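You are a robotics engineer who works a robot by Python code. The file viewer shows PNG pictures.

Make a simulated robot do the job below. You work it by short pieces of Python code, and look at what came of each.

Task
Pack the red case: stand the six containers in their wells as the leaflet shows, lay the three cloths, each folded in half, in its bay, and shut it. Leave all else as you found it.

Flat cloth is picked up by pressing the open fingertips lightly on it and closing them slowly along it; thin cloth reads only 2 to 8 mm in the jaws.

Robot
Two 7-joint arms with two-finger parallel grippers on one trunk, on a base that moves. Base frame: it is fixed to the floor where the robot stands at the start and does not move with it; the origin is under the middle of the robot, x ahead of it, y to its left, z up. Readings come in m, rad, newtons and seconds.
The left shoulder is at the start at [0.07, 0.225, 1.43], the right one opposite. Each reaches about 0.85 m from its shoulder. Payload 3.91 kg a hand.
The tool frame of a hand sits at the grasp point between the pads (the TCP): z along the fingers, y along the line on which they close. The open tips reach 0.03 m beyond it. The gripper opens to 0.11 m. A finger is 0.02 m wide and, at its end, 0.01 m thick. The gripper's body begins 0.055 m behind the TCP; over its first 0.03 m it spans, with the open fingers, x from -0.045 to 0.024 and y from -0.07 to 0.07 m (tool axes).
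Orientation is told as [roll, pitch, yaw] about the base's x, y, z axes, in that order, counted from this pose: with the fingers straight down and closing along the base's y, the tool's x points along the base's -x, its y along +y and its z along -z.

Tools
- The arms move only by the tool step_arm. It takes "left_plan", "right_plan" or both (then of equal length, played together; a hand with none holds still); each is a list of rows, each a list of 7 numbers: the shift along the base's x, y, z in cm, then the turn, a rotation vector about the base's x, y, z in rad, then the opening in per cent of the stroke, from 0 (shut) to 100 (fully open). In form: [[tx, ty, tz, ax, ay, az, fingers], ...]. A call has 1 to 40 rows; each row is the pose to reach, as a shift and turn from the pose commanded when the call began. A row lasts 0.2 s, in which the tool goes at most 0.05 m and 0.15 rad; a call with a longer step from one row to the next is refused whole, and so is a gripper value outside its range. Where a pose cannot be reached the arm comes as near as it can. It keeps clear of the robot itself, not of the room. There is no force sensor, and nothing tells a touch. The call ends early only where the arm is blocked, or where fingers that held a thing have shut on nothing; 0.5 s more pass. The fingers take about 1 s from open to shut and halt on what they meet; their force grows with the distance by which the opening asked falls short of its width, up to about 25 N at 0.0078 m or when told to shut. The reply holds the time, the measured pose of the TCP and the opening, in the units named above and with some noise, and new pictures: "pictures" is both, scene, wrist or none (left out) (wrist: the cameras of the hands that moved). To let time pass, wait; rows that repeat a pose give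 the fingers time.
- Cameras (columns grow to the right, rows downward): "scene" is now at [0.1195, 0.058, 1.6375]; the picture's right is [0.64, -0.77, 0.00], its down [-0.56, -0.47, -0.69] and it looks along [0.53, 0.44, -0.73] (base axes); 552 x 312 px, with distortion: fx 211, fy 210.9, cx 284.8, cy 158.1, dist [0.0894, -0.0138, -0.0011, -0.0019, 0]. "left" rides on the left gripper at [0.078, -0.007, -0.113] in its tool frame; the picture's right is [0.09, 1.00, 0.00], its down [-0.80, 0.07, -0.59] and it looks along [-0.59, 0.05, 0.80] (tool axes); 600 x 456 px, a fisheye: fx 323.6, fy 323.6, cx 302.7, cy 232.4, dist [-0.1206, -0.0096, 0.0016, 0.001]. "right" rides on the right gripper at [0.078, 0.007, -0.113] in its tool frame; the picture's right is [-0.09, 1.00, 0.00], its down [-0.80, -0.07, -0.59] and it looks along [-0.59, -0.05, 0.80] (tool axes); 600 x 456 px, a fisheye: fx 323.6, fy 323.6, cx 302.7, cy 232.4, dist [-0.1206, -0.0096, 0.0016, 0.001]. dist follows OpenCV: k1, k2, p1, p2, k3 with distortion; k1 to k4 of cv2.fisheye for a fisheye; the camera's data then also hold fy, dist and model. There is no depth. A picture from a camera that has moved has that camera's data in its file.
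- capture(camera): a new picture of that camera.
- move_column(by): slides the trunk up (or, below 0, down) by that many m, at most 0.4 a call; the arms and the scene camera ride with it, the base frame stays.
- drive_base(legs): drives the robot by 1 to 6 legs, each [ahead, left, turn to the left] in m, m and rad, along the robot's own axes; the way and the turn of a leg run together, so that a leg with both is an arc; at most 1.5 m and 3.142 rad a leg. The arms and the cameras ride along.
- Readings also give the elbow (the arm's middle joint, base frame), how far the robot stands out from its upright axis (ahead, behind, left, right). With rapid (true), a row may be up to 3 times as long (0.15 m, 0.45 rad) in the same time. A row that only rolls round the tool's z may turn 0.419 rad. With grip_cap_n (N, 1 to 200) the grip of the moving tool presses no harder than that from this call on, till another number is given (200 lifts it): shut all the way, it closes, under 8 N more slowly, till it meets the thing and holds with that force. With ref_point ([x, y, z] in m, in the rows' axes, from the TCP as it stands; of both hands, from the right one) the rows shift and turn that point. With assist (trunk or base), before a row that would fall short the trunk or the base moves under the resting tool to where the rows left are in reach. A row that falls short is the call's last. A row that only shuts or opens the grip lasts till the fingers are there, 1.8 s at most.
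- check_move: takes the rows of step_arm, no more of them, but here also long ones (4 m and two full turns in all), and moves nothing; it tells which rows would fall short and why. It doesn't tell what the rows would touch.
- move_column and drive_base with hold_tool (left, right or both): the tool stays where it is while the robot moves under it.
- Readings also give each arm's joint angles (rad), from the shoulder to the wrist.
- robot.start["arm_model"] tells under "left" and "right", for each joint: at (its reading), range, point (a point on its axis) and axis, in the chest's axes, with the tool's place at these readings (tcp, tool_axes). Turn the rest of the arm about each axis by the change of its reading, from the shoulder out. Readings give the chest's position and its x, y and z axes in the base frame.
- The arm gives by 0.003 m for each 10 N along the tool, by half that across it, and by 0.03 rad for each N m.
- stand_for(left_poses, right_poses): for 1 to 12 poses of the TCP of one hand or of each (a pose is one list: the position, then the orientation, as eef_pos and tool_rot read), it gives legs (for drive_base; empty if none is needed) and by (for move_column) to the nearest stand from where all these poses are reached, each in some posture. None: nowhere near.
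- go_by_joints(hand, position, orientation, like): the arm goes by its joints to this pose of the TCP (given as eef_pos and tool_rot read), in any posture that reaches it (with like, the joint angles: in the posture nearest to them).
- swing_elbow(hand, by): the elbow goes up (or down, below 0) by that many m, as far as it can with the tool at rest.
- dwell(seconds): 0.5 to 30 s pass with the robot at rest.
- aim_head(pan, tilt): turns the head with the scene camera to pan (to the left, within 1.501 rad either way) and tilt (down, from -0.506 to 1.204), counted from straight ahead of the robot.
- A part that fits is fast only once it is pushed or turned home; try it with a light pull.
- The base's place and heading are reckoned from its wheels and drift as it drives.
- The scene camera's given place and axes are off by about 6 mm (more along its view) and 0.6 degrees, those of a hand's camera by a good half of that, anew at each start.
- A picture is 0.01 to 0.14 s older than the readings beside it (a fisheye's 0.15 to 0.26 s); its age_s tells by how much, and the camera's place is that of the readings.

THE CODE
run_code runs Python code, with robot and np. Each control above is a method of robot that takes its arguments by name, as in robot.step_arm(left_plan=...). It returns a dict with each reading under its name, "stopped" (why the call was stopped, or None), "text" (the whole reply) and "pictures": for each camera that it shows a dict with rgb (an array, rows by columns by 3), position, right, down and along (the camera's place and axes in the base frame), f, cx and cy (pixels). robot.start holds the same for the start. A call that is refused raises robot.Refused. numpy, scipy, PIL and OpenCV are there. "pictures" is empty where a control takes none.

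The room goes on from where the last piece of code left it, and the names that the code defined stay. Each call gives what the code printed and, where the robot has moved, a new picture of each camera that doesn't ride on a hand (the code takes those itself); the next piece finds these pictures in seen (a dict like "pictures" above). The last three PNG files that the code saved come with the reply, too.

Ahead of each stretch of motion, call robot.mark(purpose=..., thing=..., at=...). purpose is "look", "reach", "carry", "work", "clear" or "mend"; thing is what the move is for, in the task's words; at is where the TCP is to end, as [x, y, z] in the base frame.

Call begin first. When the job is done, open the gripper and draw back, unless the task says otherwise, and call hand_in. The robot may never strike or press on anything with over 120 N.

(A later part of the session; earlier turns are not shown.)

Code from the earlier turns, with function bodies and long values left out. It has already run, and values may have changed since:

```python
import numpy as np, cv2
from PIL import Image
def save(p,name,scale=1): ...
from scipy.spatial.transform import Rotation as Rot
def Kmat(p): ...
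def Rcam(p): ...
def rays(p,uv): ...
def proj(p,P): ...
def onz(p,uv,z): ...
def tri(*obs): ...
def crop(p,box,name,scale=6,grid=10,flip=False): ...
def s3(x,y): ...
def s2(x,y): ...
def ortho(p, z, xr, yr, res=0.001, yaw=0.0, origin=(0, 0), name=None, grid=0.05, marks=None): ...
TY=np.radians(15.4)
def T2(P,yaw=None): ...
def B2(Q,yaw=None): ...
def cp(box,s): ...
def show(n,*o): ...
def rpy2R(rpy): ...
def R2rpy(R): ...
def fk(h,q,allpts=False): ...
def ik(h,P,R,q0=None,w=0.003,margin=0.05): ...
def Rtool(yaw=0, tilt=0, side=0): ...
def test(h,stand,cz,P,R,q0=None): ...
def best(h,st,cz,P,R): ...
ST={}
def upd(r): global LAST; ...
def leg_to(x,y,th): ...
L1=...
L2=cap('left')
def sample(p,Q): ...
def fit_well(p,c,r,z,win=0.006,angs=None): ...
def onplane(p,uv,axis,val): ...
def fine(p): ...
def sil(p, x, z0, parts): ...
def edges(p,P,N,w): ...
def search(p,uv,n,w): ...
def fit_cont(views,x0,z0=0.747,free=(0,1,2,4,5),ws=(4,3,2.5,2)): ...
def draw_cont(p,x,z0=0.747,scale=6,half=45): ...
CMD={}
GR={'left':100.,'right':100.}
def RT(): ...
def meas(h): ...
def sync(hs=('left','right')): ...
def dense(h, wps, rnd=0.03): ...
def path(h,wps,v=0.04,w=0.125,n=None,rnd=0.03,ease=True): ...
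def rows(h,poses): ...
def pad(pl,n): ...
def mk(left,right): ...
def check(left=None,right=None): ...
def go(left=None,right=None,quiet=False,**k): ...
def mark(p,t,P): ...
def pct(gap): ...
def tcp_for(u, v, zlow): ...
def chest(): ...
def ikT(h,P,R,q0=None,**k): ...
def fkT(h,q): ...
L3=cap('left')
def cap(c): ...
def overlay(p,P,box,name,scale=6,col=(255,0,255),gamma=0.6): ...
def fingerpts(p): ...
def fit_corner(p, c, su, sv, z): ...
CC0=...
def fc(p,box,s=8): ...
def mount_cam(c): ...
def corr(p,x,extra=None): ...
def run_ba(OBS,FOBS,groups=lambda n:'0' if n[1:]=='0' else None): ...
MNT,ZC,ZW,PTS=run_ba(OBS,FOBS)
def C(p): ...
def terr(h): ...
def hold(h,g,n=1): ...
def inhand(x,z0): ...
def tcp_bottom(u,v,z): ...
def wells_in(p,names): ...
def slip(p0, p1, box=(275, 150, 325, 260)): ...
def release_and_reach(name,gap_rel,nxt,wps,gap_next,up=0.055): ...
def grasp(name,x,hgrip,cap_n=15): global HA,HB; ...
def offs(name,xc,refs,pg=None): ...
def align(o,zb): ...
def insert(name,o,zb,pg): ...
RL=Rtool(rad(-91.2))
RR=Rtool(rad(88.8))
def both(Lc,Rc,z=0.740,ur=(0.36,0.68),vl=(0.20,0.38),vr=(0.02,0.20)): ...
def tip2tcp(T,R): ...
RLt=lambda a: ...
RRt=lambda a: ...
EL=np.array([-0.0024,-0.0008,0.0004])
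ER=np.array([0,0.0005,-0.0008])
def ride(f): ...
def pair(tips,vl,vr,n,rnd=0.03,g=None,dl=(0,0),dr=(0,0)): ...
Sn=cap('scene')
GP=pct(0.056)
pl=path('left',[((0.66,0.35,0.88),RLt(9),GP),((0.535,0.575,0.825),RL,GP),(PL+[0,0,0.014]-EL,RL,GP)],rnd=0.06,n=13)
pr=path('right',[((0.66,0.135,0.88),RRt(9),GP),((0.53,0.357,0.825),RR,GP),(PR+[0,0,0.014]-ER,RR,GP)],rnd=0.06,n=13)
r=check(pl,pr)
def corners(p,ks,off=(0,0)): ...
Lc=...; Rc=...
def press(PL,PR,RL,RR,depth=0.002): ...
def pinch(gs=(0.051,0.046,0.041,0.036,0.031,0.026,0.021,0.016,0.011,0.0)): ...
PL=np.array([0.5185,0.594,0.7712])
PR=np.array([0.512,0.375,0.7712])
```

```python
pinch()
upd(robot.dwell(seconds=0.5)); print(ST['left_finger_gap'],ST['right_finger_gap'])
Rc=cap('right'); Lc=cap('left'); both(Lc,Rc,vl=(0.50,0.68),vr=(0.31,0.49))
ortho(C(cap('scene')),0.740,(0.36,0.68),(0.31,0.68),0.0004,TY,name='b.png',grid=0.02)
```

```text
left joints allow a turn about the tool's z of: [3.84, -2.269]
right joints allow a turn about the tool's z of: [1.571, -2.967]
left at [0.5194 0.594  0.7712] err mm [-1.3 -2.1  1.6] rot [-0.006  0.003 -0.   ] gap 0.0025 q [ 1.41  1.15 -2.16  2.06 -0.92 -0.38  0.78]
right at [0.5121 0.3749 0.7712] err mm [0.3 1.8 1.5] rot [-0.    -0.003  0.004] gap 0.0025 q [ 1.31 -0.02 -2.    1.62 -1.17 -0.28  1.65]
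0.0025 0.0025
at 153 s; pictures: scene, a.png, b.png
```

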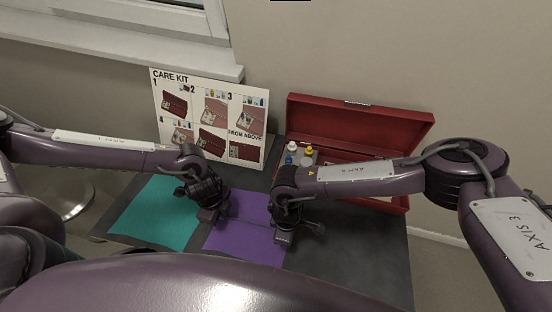

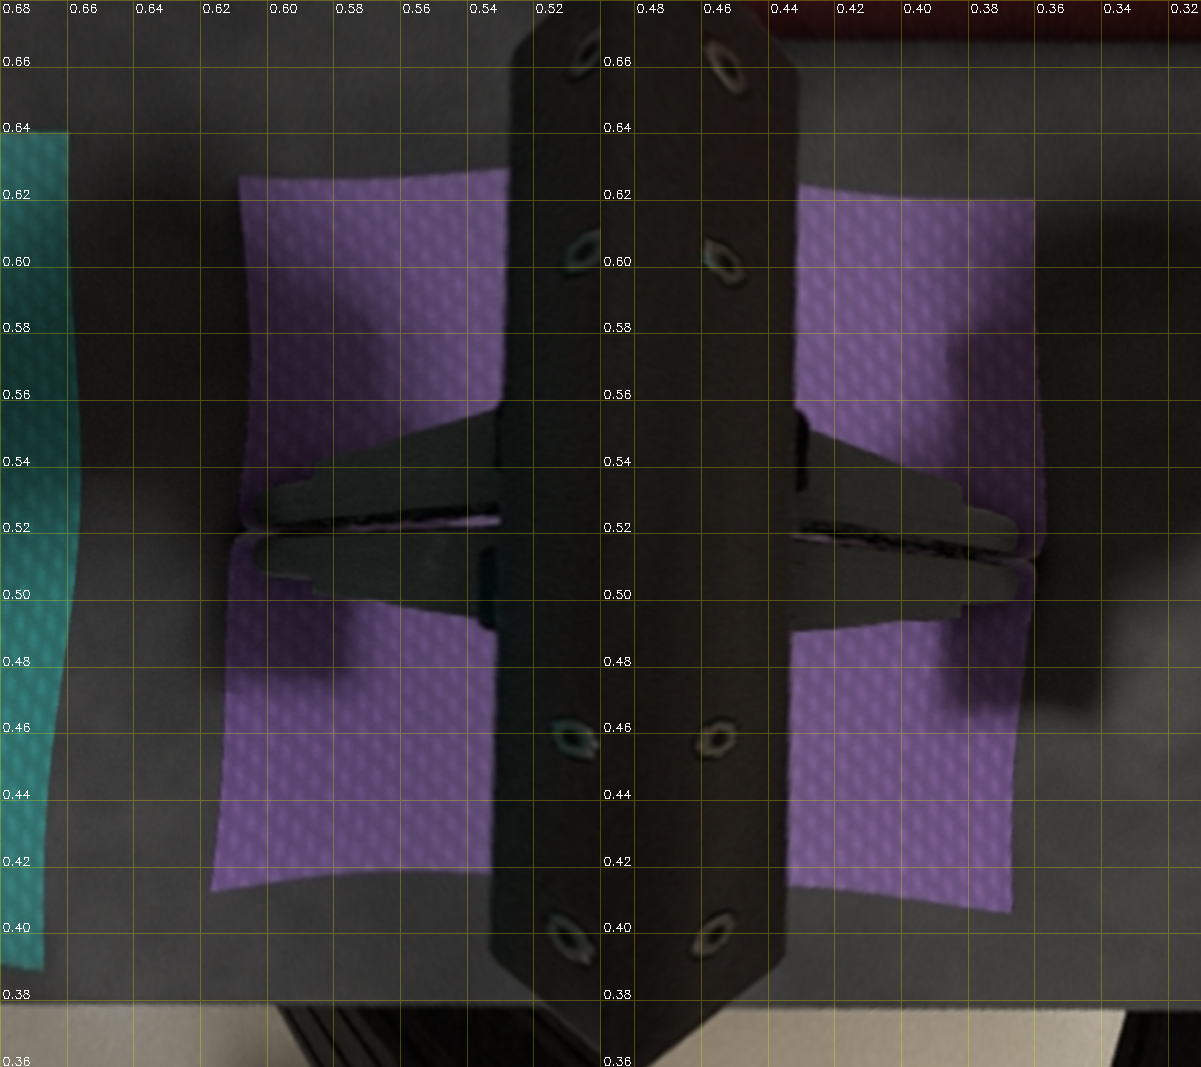

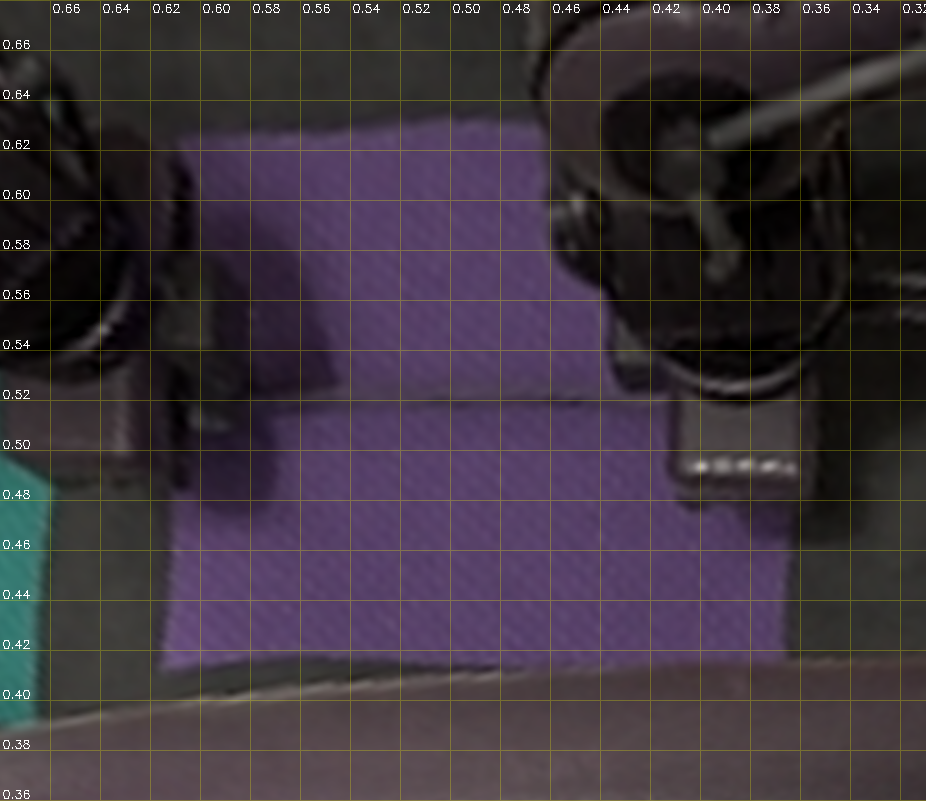

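```python
EL=np.array([-0.002,-0.002,-0.0004]); ER=np.array([0.0002,0.0016,-0.0005])
def carry(wl,sp,n,rnd=0.05):
    # wl: (u, v of the left tips, z of the tips, tilt)
    pl=path('left',[(tip2tcp((u,v,z),RLt(t))-EL,RLt(t)) for u,v,z,t in wl],n=n,rnd=rnd)
    pr=path('right',[(tip2tcp((u,v-sp,z),RRt(t))-ER,RRt(t)) for u,v,z,t in wl],n=n,rnd=rnd)
    return pl,pr
SP=0.2195; VL=0.283; VR=VL-SP
mark('carry','purple cloth',(0.787,VL,0.788))
a=carry([(0.518,0.592,0.868,0),(0.575,VL+0.02,0.868,6),(0.615,VL,0.864,8)],SP,17)
r=check(*a)
if 'every row' in r['text']:
    go(*a)
    Rc=cap('right'); Lc=cap('left'); Sn=cap('scene')
    save(Lc,'a.png',2); save(Rc,'b.png',2); crop(Sn,(270,140,430,260),'c.png',6,grid=0)
```

```text
every row is in reach
left joints allow a turn about the tool's z of: [4.014, -1.396]
right joints allow a turn about the tool's z of: [2.094, -4.014]
left at [0.6104 0.281  0.8943] err mm [-2.4 -4.   0.2] rot [-0.002  0.004  0.   ] gap 0.0022 q [ 1.67  0.1  -1.92  1.75 -1.23 -0.1   1.65]
right at [0.6105 0.064  0.8939] err mm [-0.1  2.1 -0.3] rot [ 0.004 -0.001  0.002] gap 0.0022 q [ 1.78  1.06 -2.1   2.11 -1.14 -0.21  0.99]
at 158 s; pictures: scene, a.png, b.png, c.png
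```

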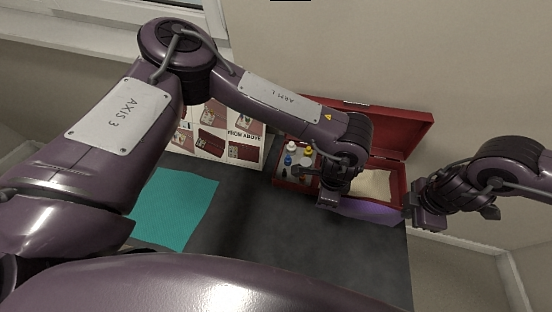

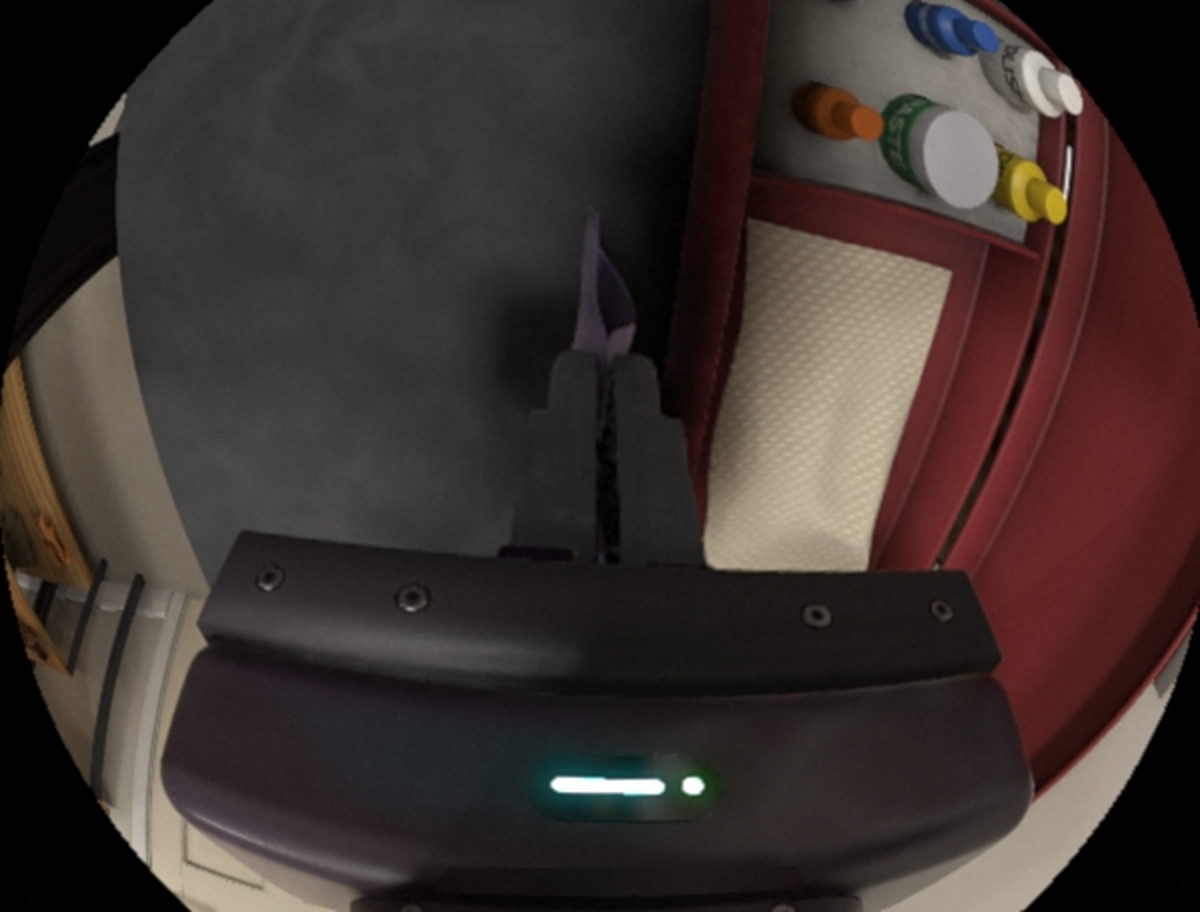

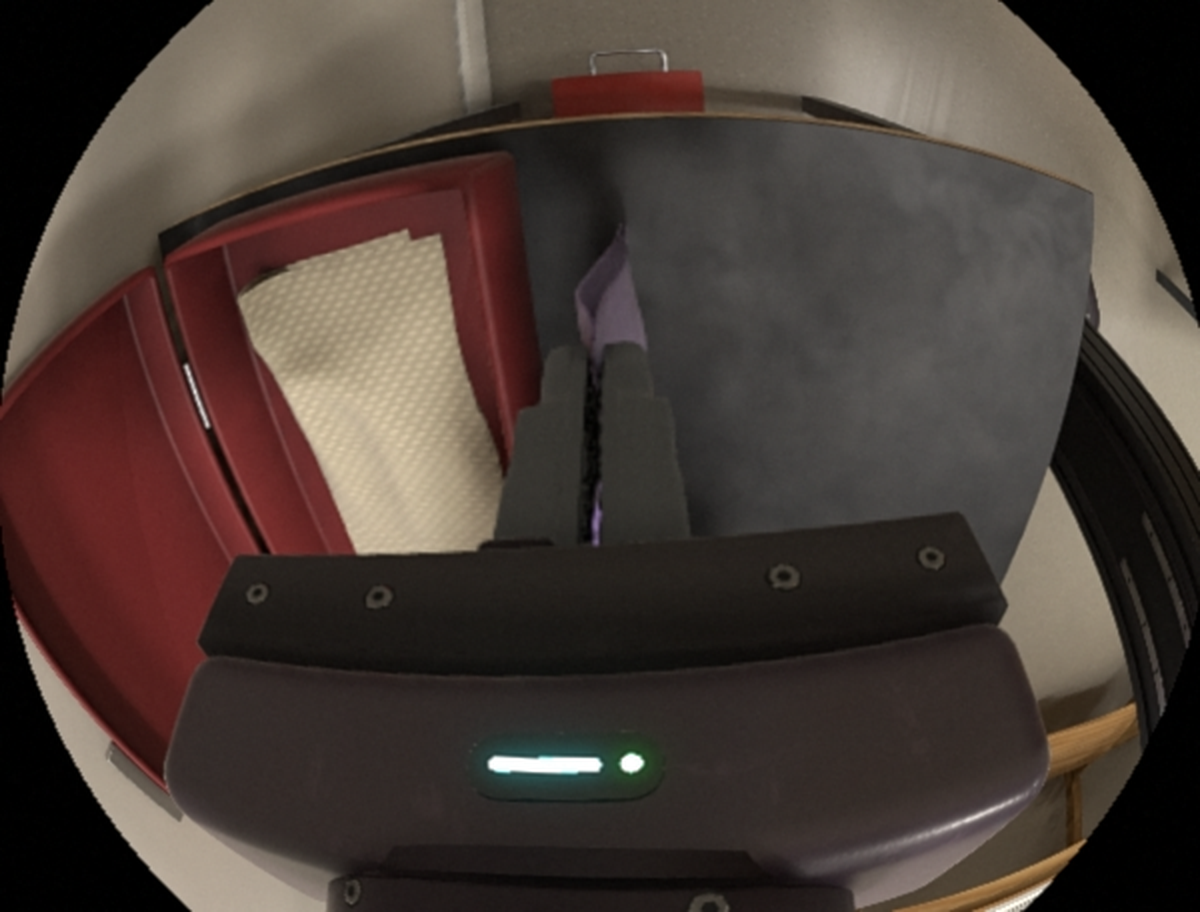

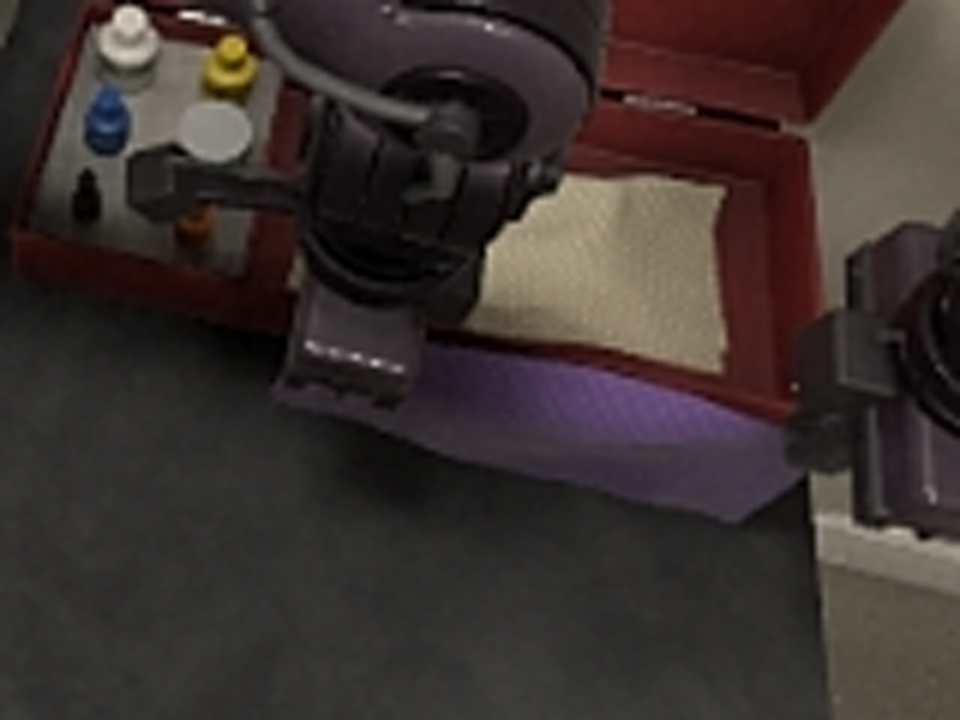

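```python
a=pair([(0.685,0.837,11),(0.745,0.807,14),(0.78,0.775,15),(0.799,0.760,15)],VL+0.001,VR,11)
r=check(*a)
if 'every row' in r['text']:
    go(*a)
    Rc=cap('right'); Lc=cap('left'); Sn=cap('scene')
    save(Lc,'a.png',2); save(Rc,'b.png',2); crop(Sn,(270,120,430,240),'c.png',6,grid=0)
```

```text
every row is in reach
left joints allow a turn about the tool's z of: [4.363, -4.014]
right joints allow a turn about the tool's z of: [5.585, -4.014]
left at [0.7911 0.2844 0.7888] err mm [-2.1 -1.6 -0.6] rot [-0.003  0.006  0.   ] gap 0.0025 q [ 1.44 -0.12 -2.14  0.89 -0.93 -0.    1.14]
right at [0.791  0.0646 0.7891] err mm [ 0.   2.7 -0.4] rot [ 0.002 -0.007  0.003] gap 0.0025 q [ 1.5   0.62 -2.12  1.32 -0.78 -0.09  0.72]
at 161 s; pictures: scene, a.png, b.png, c.png
```

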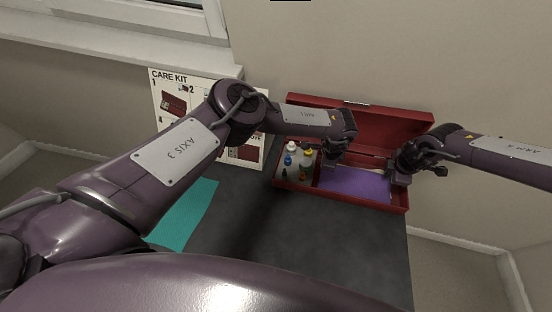

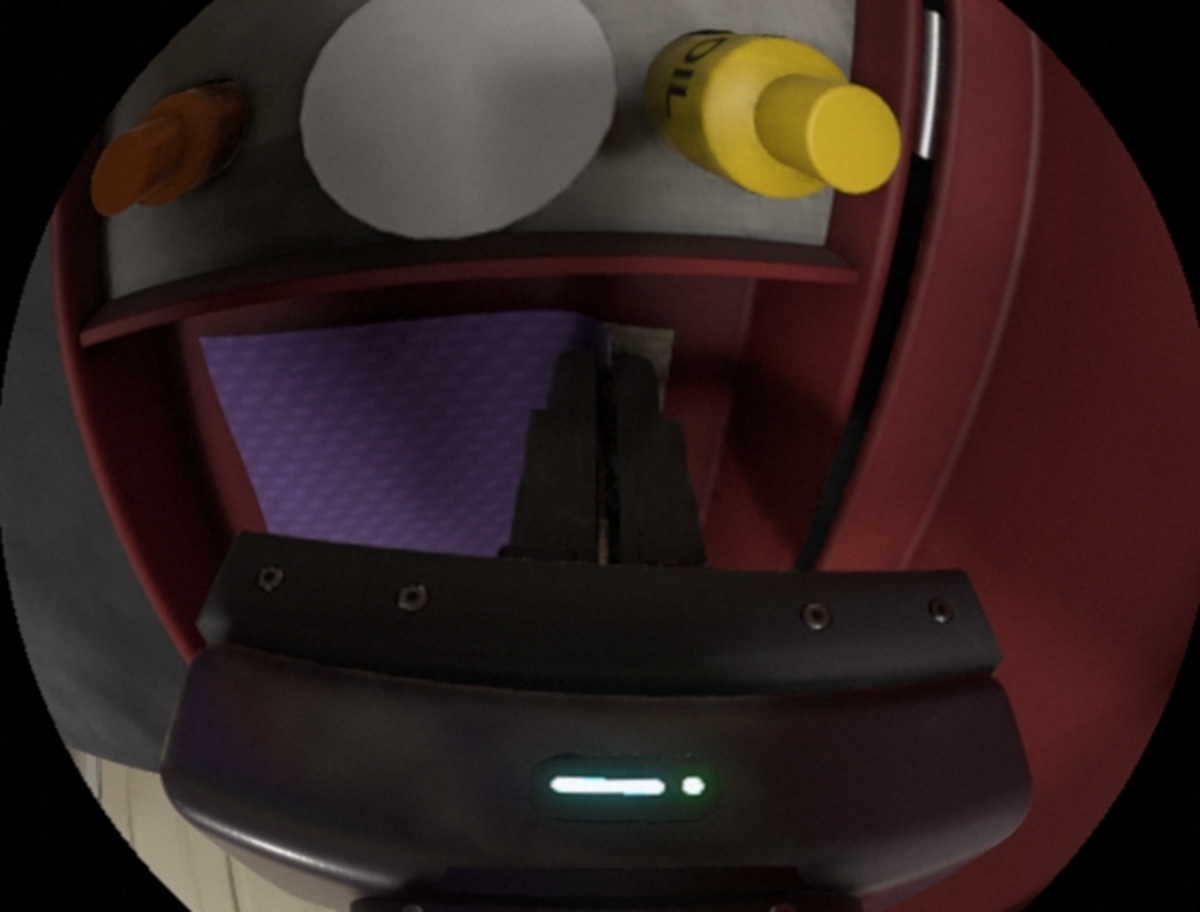

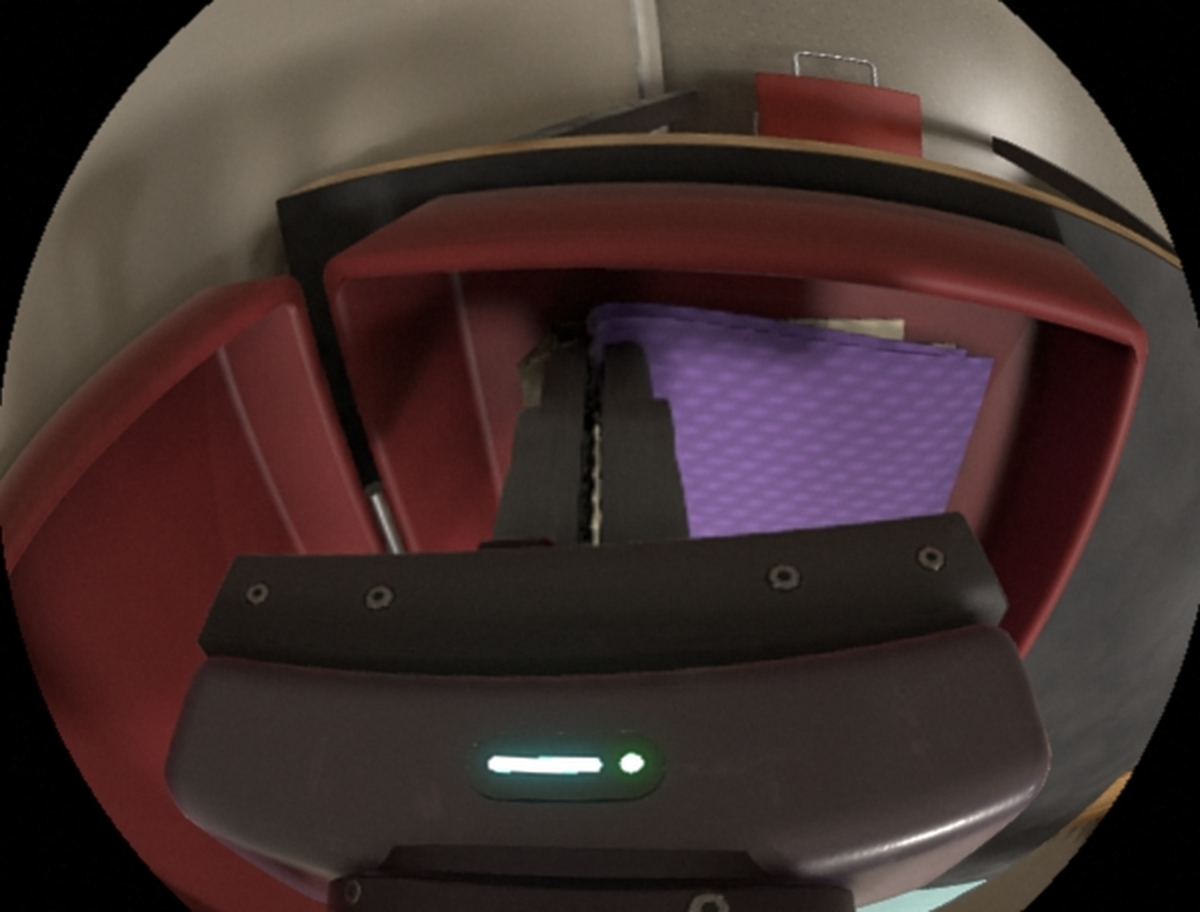

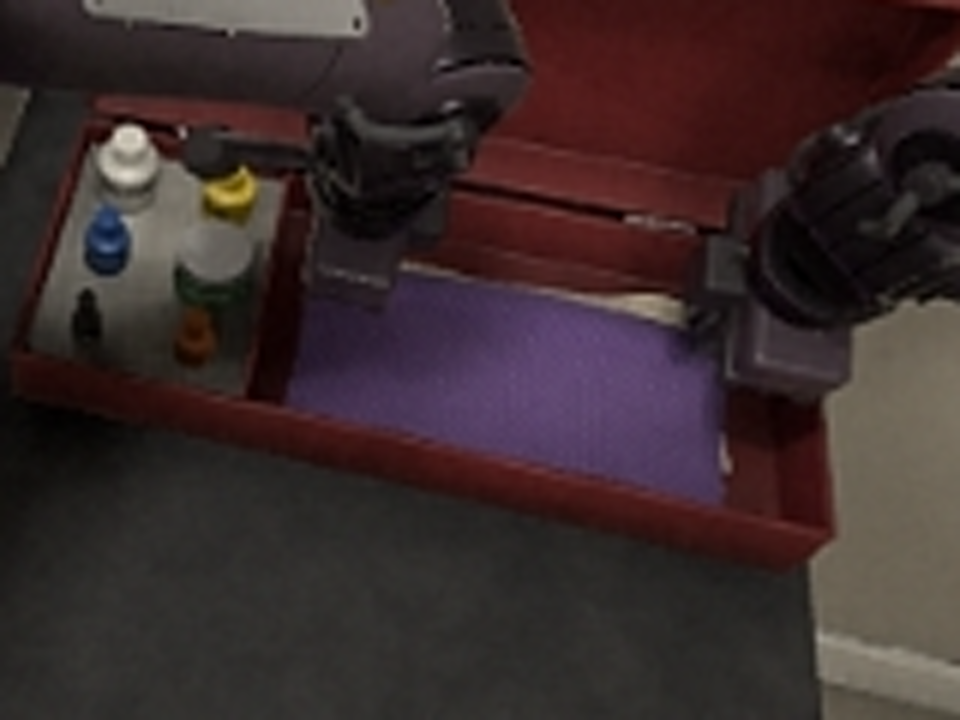

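```python
def let_go(name,u,z):
    mark('clear',name,(0.79,VL,0.87))
    g=pct(0.018)
    pl=hold('left',g); pr=hold('right',g); GR['left']=GR['right']=g
    a,b=pair([(u+0.009,z+0.002,15),(u+0.020,z+0.006,15),(u+0.016,0.805,15),(0.785,0.84,14)],VL+0.001,VR,7,rnd=0.008)
    go(pl+a,pr+b)
    global Rc,Lc,Sn
    Rc=cap('right'); Lc=cap('left'); Sn=cap('scene')
    both(Lc,Rc,z-0.01,(0.66,0.87),(0.17,0.34),(0.01,0.20)); save(Rc,'b.png',2); crop(Sn,(270,120,430,240),'c.png',6,grid=0)
let_go('purple cloth',0.799,0.760)
fl=lambda x,y:(599-s2(x,y)[0],455-s2(x,y)[1])
show('wood end',(C(L1),fl(237,858)),(C(L2),fl(220,855)),(C(L3),fl(204,853)))
print(T2(onz(C(L1),[fl(237,858),fl(160,868),fl(100,790)],0.0)),T2(onz(C(L1),[fl(160,868),fl(100,790),fl(150,835)],0.45)))
```

```text
left joints allow a turn about the tool's z of: [4.538, -4.189]
right joints allow a turn about the tool's z of: [2.443, -4.014]
left at [0.7781 0.2844 0.8685] err mm [-1.7 -1.6 -1. ] rot [-0.005  0.001  0.   ] gap 0.0184 q [ 1.61 -0.03 -2.06  1.13 -1.05  0.01  1.23]
right at [0.7778 0.064  0.8682] err mm [ 0.3  2.1 -1.4] rot [ 0.002 -0.007  0.003] gap 0.0184 q [ 1.66  0.73 -2.07  1.5  -0.95 -0.08  0.77]
wood end [ 0.1483  1.5595 -0.0086] [0.0007, 0.0014, 0.0021]
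[[ 0.1509  1.5546  0.    ]
 [-0.0441  1.8273  0.    ]
 [ 0.0753  2.092   0.    ]] [[0.1331 1.4411 0.45  ]
 [0.2072 1.6053 0.45  ]
 [0.1939 1.4601 0.45  ]]
at 164 s; pictures: scene, a.png, b.png, c.png
```

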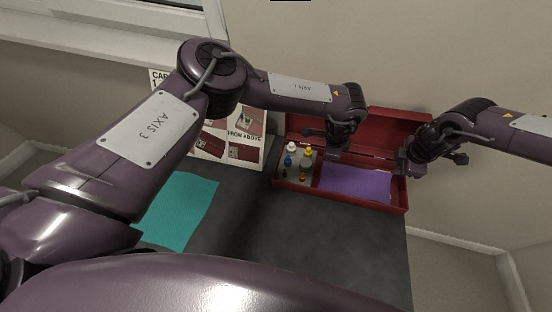

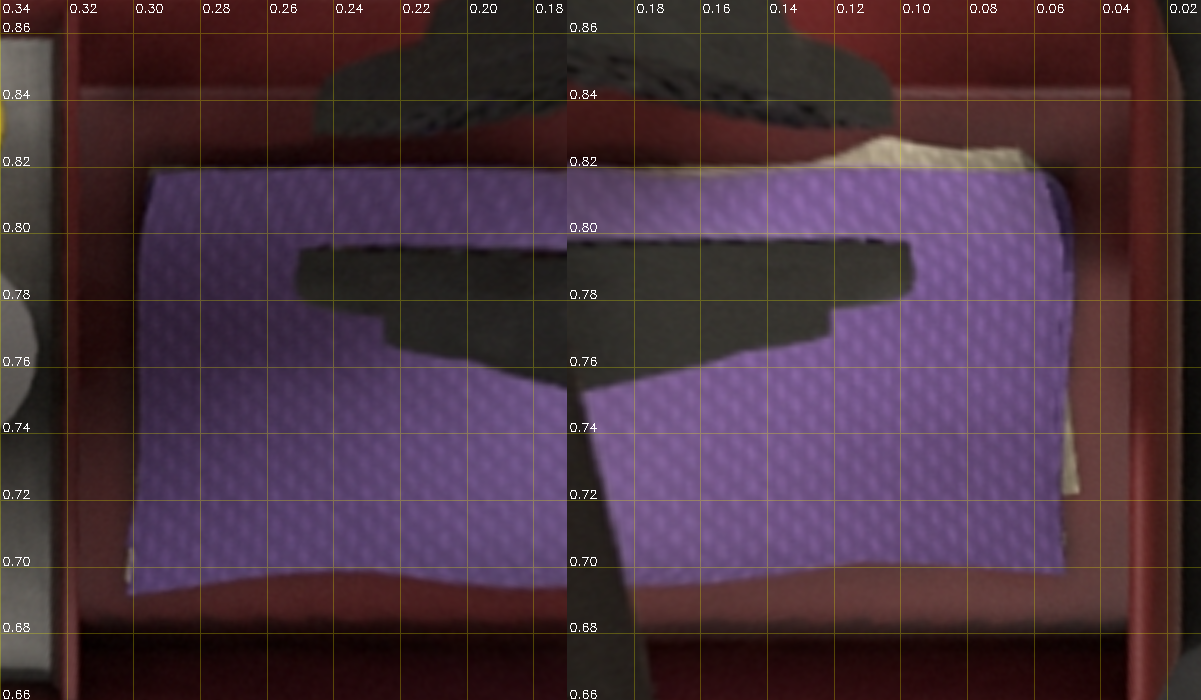

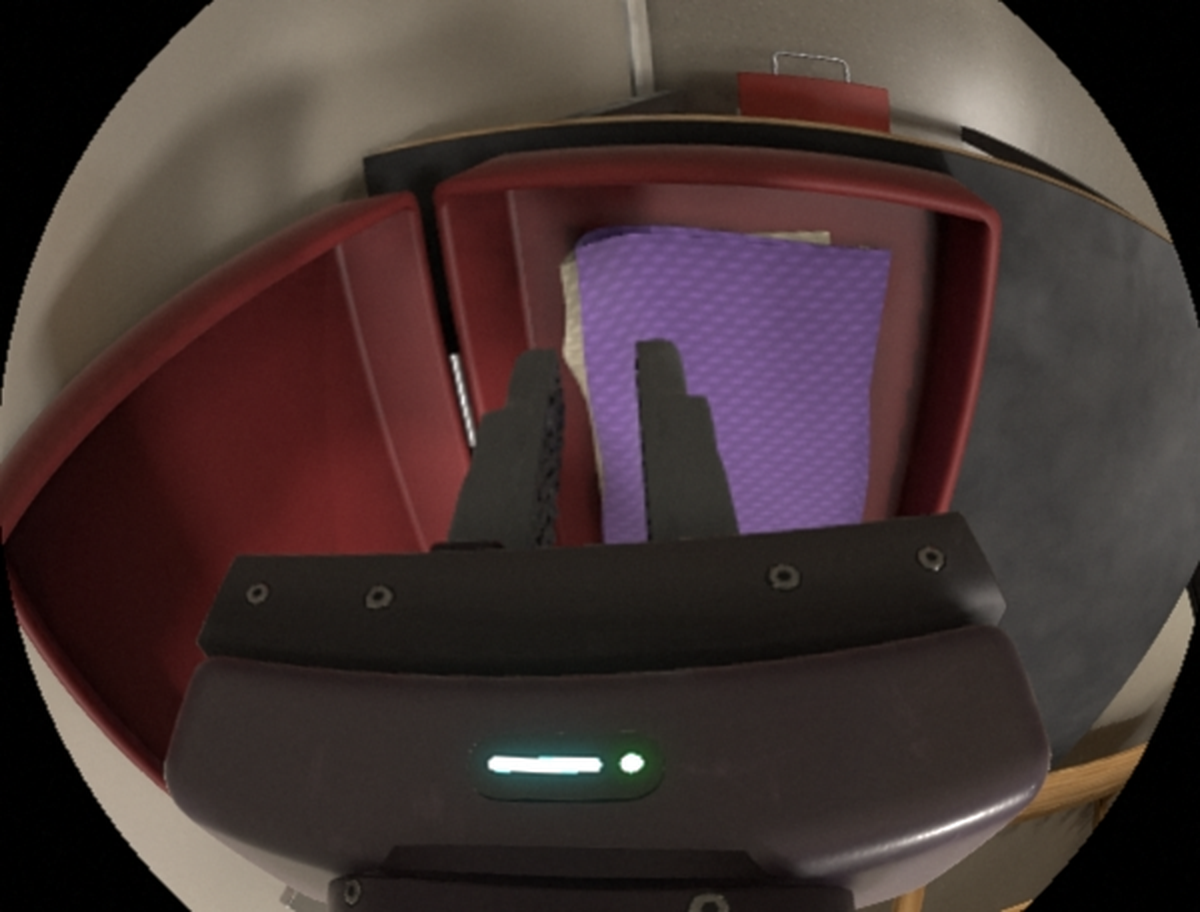

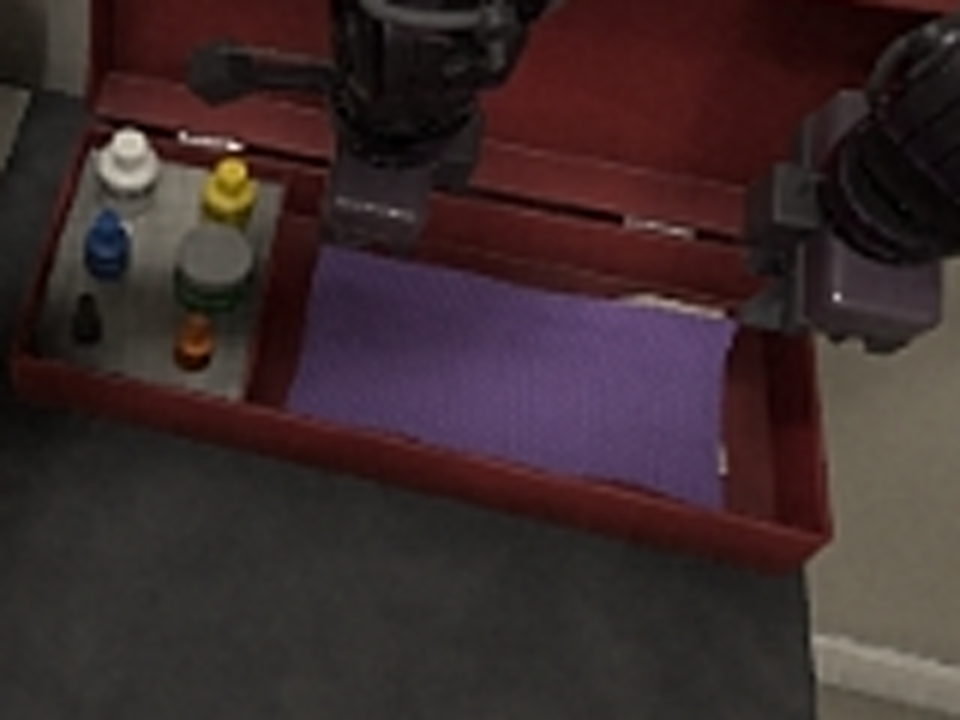

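```python
PL=np.array([0.5185,0.894,0.7712]); PR=np.array([0.512,0.675,0.7712]); D=np.array([0,0.30,0])
mark('reach','teal cloth',PL)
pl=path('left',[((0.66,0.35,0.88),RLt(9),GP),(PL-D+[0.003,0,0.05]-EL,RL,GP)],rnd=0.06,n=12)
pr=path('right',[((0.66,0.13,0.88),RRt(9),GP),(PR-D+[0.003,0,0.05]-ER,RR,GP)],rnd=0.06,n=12)
r=check(pl,pr)
if 'every row' in r['text']:
    go(pl,pr)
    B0=list(ST['robot x, y, heading']); t=np.array(B0[:2])+B2(D)[:2]
    r=ride(lambda:robot.drive_base(legs=[leg_to(t[0],t[1],B0[2])]))
    Rc=cap('right'); Lc=cap('left')
    cl=corners(Lc,('tFL','tNL')); cr=corners(Rc,('tFR','tNR')); print(cl.mean(0),cr.mean(0))
    both(Lc,Rc,vl=(0.80,0.98),vr=(0.61,0.79))
```

```text
every row is in reach
left joints allow a turn about the tool's z of: [3.84, -2.094]
right joints allow a turn about the tool's z of: [1.222, -3.491]
left at [0.521  0.5944 0.8216] err mm [-2.5 -1.6  0. ] rot [-0.003  0.005  0.003] gap 0.0562 q [ 1.57  1.22 -2.16  2.17 -1.07 -0.32  0.87]
right at [0.5143 0.3755 0.8212] err mm [-0.5  2.1 -0.5] rot [ 0.005 -0.003  0.001] gap 0.0554 q [ 1.42  0.   -1.93  1.74 -1.24 -0.22  1.74]
base [0.2006 0.614 ] 0.26 chest [0.2068 0.615  1.2318] L [0.5222 0.8894 0.821 ] R [0.5158 0.6701 0.8208] 0.0562 0.0554
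('tFL', 'tNL') [(array([0.6455, 0.9087]), 0.00014001763557354078), (array([0.3947, 0.9164]), 0.00010960084707251368)] shift mm [array([1.1, 0. ]), array([2.2, 0.3])]
('tFR', 'tNR') [(array([0.6395, 0.66  ]), 0.0001186862239397919), (array([0.3883, 0.6674]), 0.00015043147818734527)] shift mm [array([0.4, 1.4]), array([0.9, 0.9])]
[0.5201 0.9125] [0.5139 0.6637]
at 170 s; pictures: scene, b.png, a.png
```

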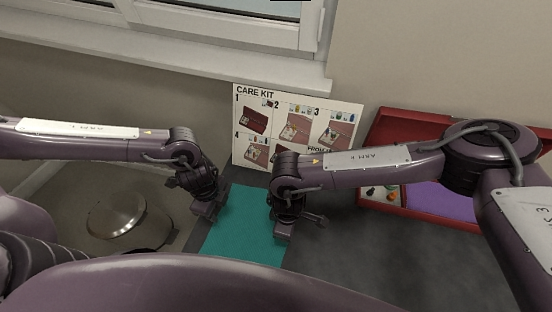

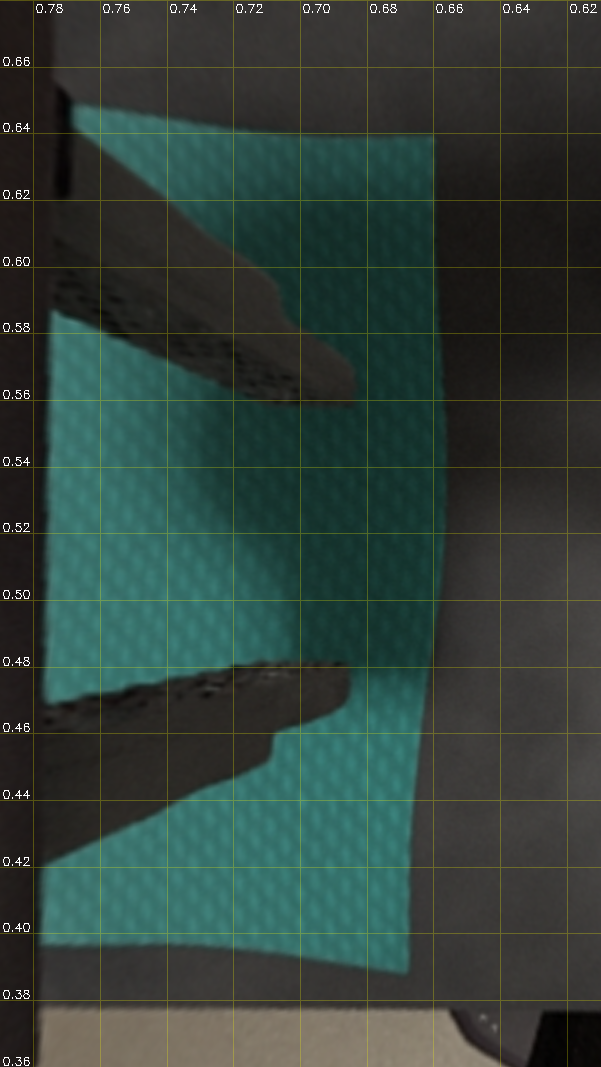

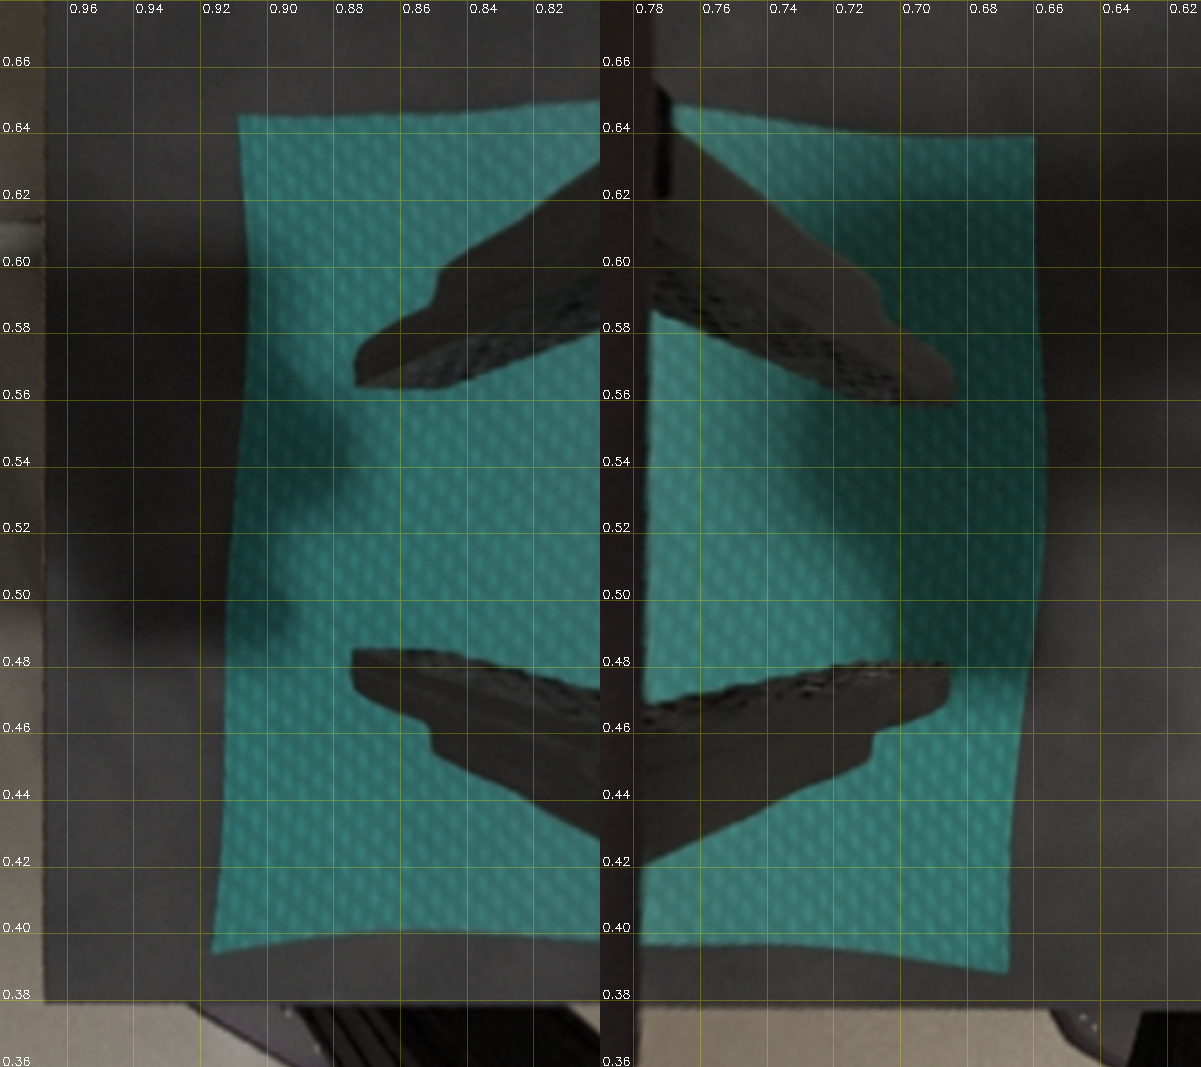

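```python
def press(PL,PR,RL,RR,depth=0.002):
    pls=[]
    for h,P,R in (('left',PL,RL),('right',PR,RR)):
        m=meas(h); dR=m[1]@CMD[h][1].T
        a=path(h,[(P-terr(h)+[0,0,0.006],dR.T@R)],n=3,ease=False)
        pls.append(a+[(P-terr(h)+[0,0,z],dR.T@R,GR[h]) for z in (0.001,-depth)])
    e0=[terr('left'),terr('right')]
    go(*pls); d=1000*(terr('left')-e0[0])[2],1000*(terr('right')-e0[1])[2]; print('pressed mm',d)
    for h,R in (('left',RL),('right',RR)): print(h,'level',Rot.from_matrix(meas(h)[1]@R.T).as_rotvec())
    return d
PL=np.array([0.5182,0.894,0.7712]); PR=np.array([0.512,0.675,0.7712])
mark('work','teal cloth',PL)
d=press(PL,PR,RL,RR)
if min(d)>1.0 and max(d)<3.2:
    pinch(); print(ST['left_finger_gap'],ST['right_finger_gap'])
    Rc=cap('right'); Lc=cap('left'); both(Lc,Rc,vl=(0.80,0.98),vr=(0.61,0.79))
    ortho(C(cap('scene')),0.740,(0.36,0.68),(0.61,0.98),0.0004,TY,name='b.png',grid=0.02)
```

```text
left joints allow a turn about the tool's z of: [3.84, -2.269]
right joints allow a turn about the tool's z of: [1.571, -2.618]
left at [0.5182 0.8934 0.7712] err mm [-2.5 -2.2  2. ] rot [-0.005  0.003  0.007] gap 0.0562 q [ 1.4   1.17 -2.14  2.06 -0.92 -0.38  0.77]
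right at [0.5119 0.6746 0.7712] err mm [-0.6  1.7  1.5] rot [ 0.005 -0.003  0.003] gap 0.0554 q [ 1.33 -0.04 -2.01  1.61 -1.15 -0.26  1.67]
pressed mm (np.float64(2.0000000000000018), np.float64(2.0000000000000018))
left level [-0.002 -0.002  0.004]
right level [0.     0.     0.0014]
left joints allow a turn about the tool's z of: [3.84, -2.269]
right joints allow a turn about the tool's z of: [1.571, -2.618]
left at [0.5198 0.8932 0.7713] err mm [-1.  -2.4  2.1] rot [-0.003 -0.002  0.006] gap 0.0032 q [ 1.4   1.17 -2.14  2.06 -0.92 -0.39  0.77]
right at [0.5129 0.6748 0.7712] err mm [0.4 1.9 1.5] rot [ 0.005 -0.005 -0.   ] gap 0.0022 q [ 1.33 -0.04 -2.01  1.61 -1.15 -0.26  1.67]
0.0032 0.0022
at 181 s; pictures: scene, a.png, b.png
```

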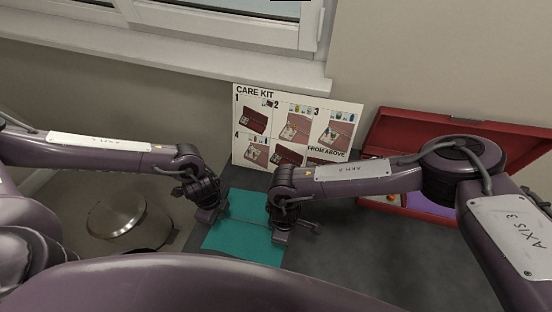

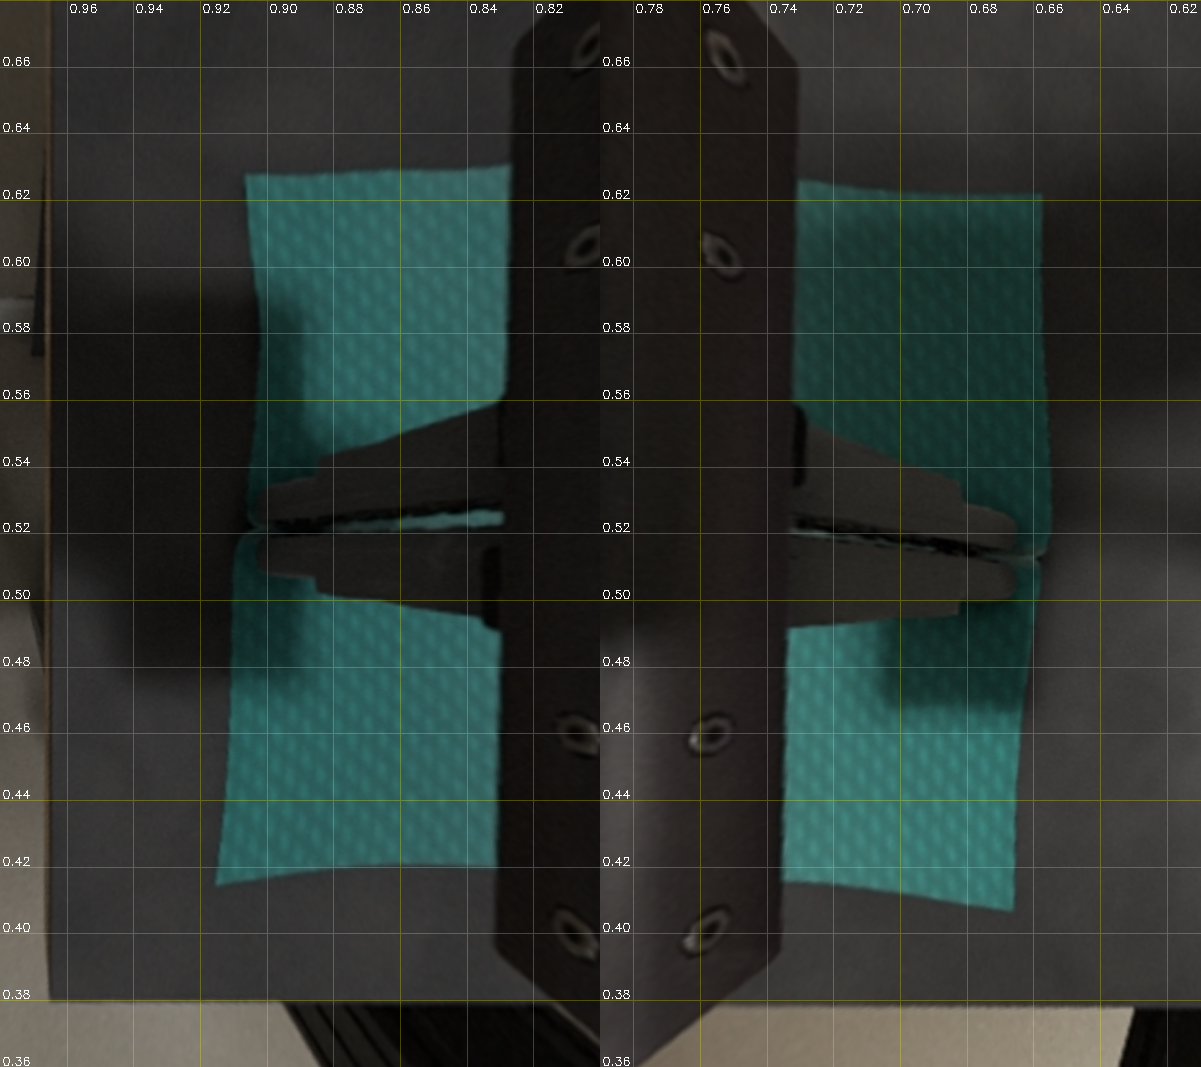

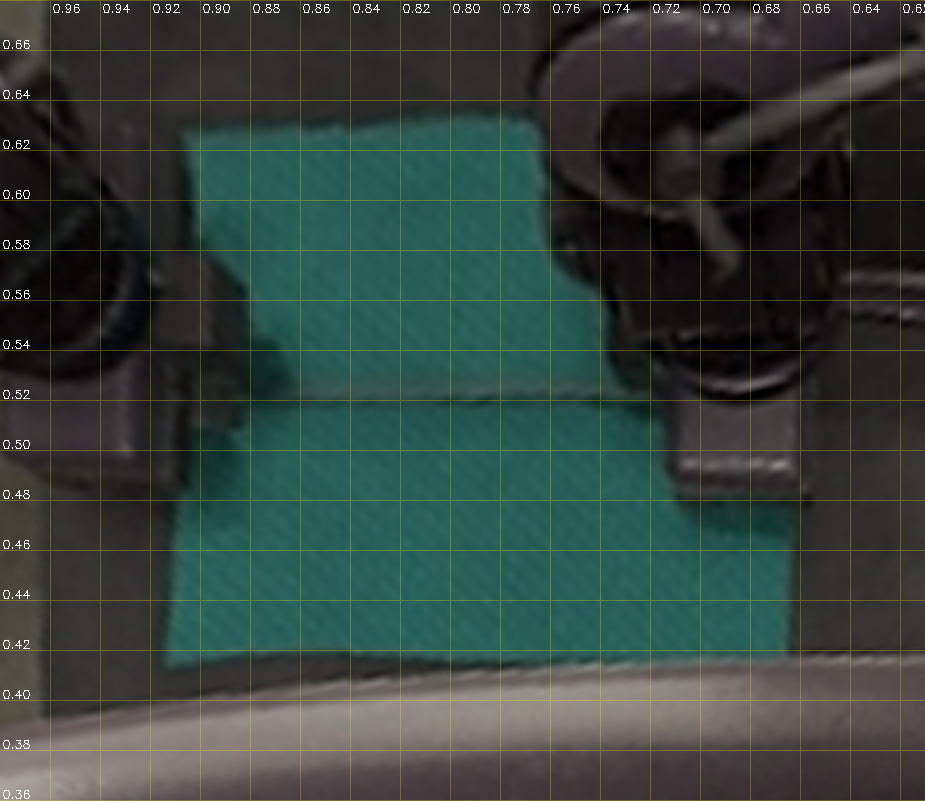

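```python
mark('carry','teal cloth',(0.787,VL,0.793))
SP=0.2192; VR=VL-SP
a=carry([(0.518,0.892,0.868,0),(0.57,VL+0.32,0.868,6),(0.60,VL+0.297,0.866,8)],SP,17)
r=check(*a)
if 'every row' in r['text']:
    r=go(*a)
    if not r['bad']:
        r=ride(lambda:robot.drive_base(legs=[leg_to(B0[0],B0[1],B0[2])]))
    Rc=cap('right'); Lc=cap('left'); Sn=cap('scene')
    save(Lc,'a.png',2); save(Rc,'b.png',2)
    ortho(C(Lc),0.790,(0.62,0.92),(0.2,0.5),0.0005,TY,name='c.png',grid=0.02); A=np.array(Image.open('c.png'))
    ortho(C(Rc),0.790,(0.62,0.92),(-0.02,0.2),0.0005,TY,name='c.png',grid=0.02); Image.fromarray(np.hstack([A,np.array(Image.open('c.png'))])).save('c.png')
```

```text
every row is in reach
left joints allow a turn about the tool's z of: [4.014, -1.396]
right joints allow a turn about the tool's z of: [1.92, -4.014]
left at [0.5957 0.58   0.8961] err mm [-2.1 -2.  -0. ] rot [-0.005  0.004  0.007] gap 0.0025 q [ 1.71  0.11 -1.95  1.82 -1.2  -0.09  1.71]
right at [0.5953 0.3608 0.8956] err mm [-0.3  1.6 -0.6] rot [ 0.007 -0.005  0.001] gap 0.0022 q [ 1.82  1.09 -2.13  2.18 -1.14 -0.22  1.02]
base [0.2086 0.3196] 0.258 chest [0.2135 0.316  1.2321] L [0.6016 0.2849 0.8961] R [0.6009 0.0658 0.8953] 0.0025 0.0022
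at 188 s; pictures: scene, a.png, b.png, c.png
```

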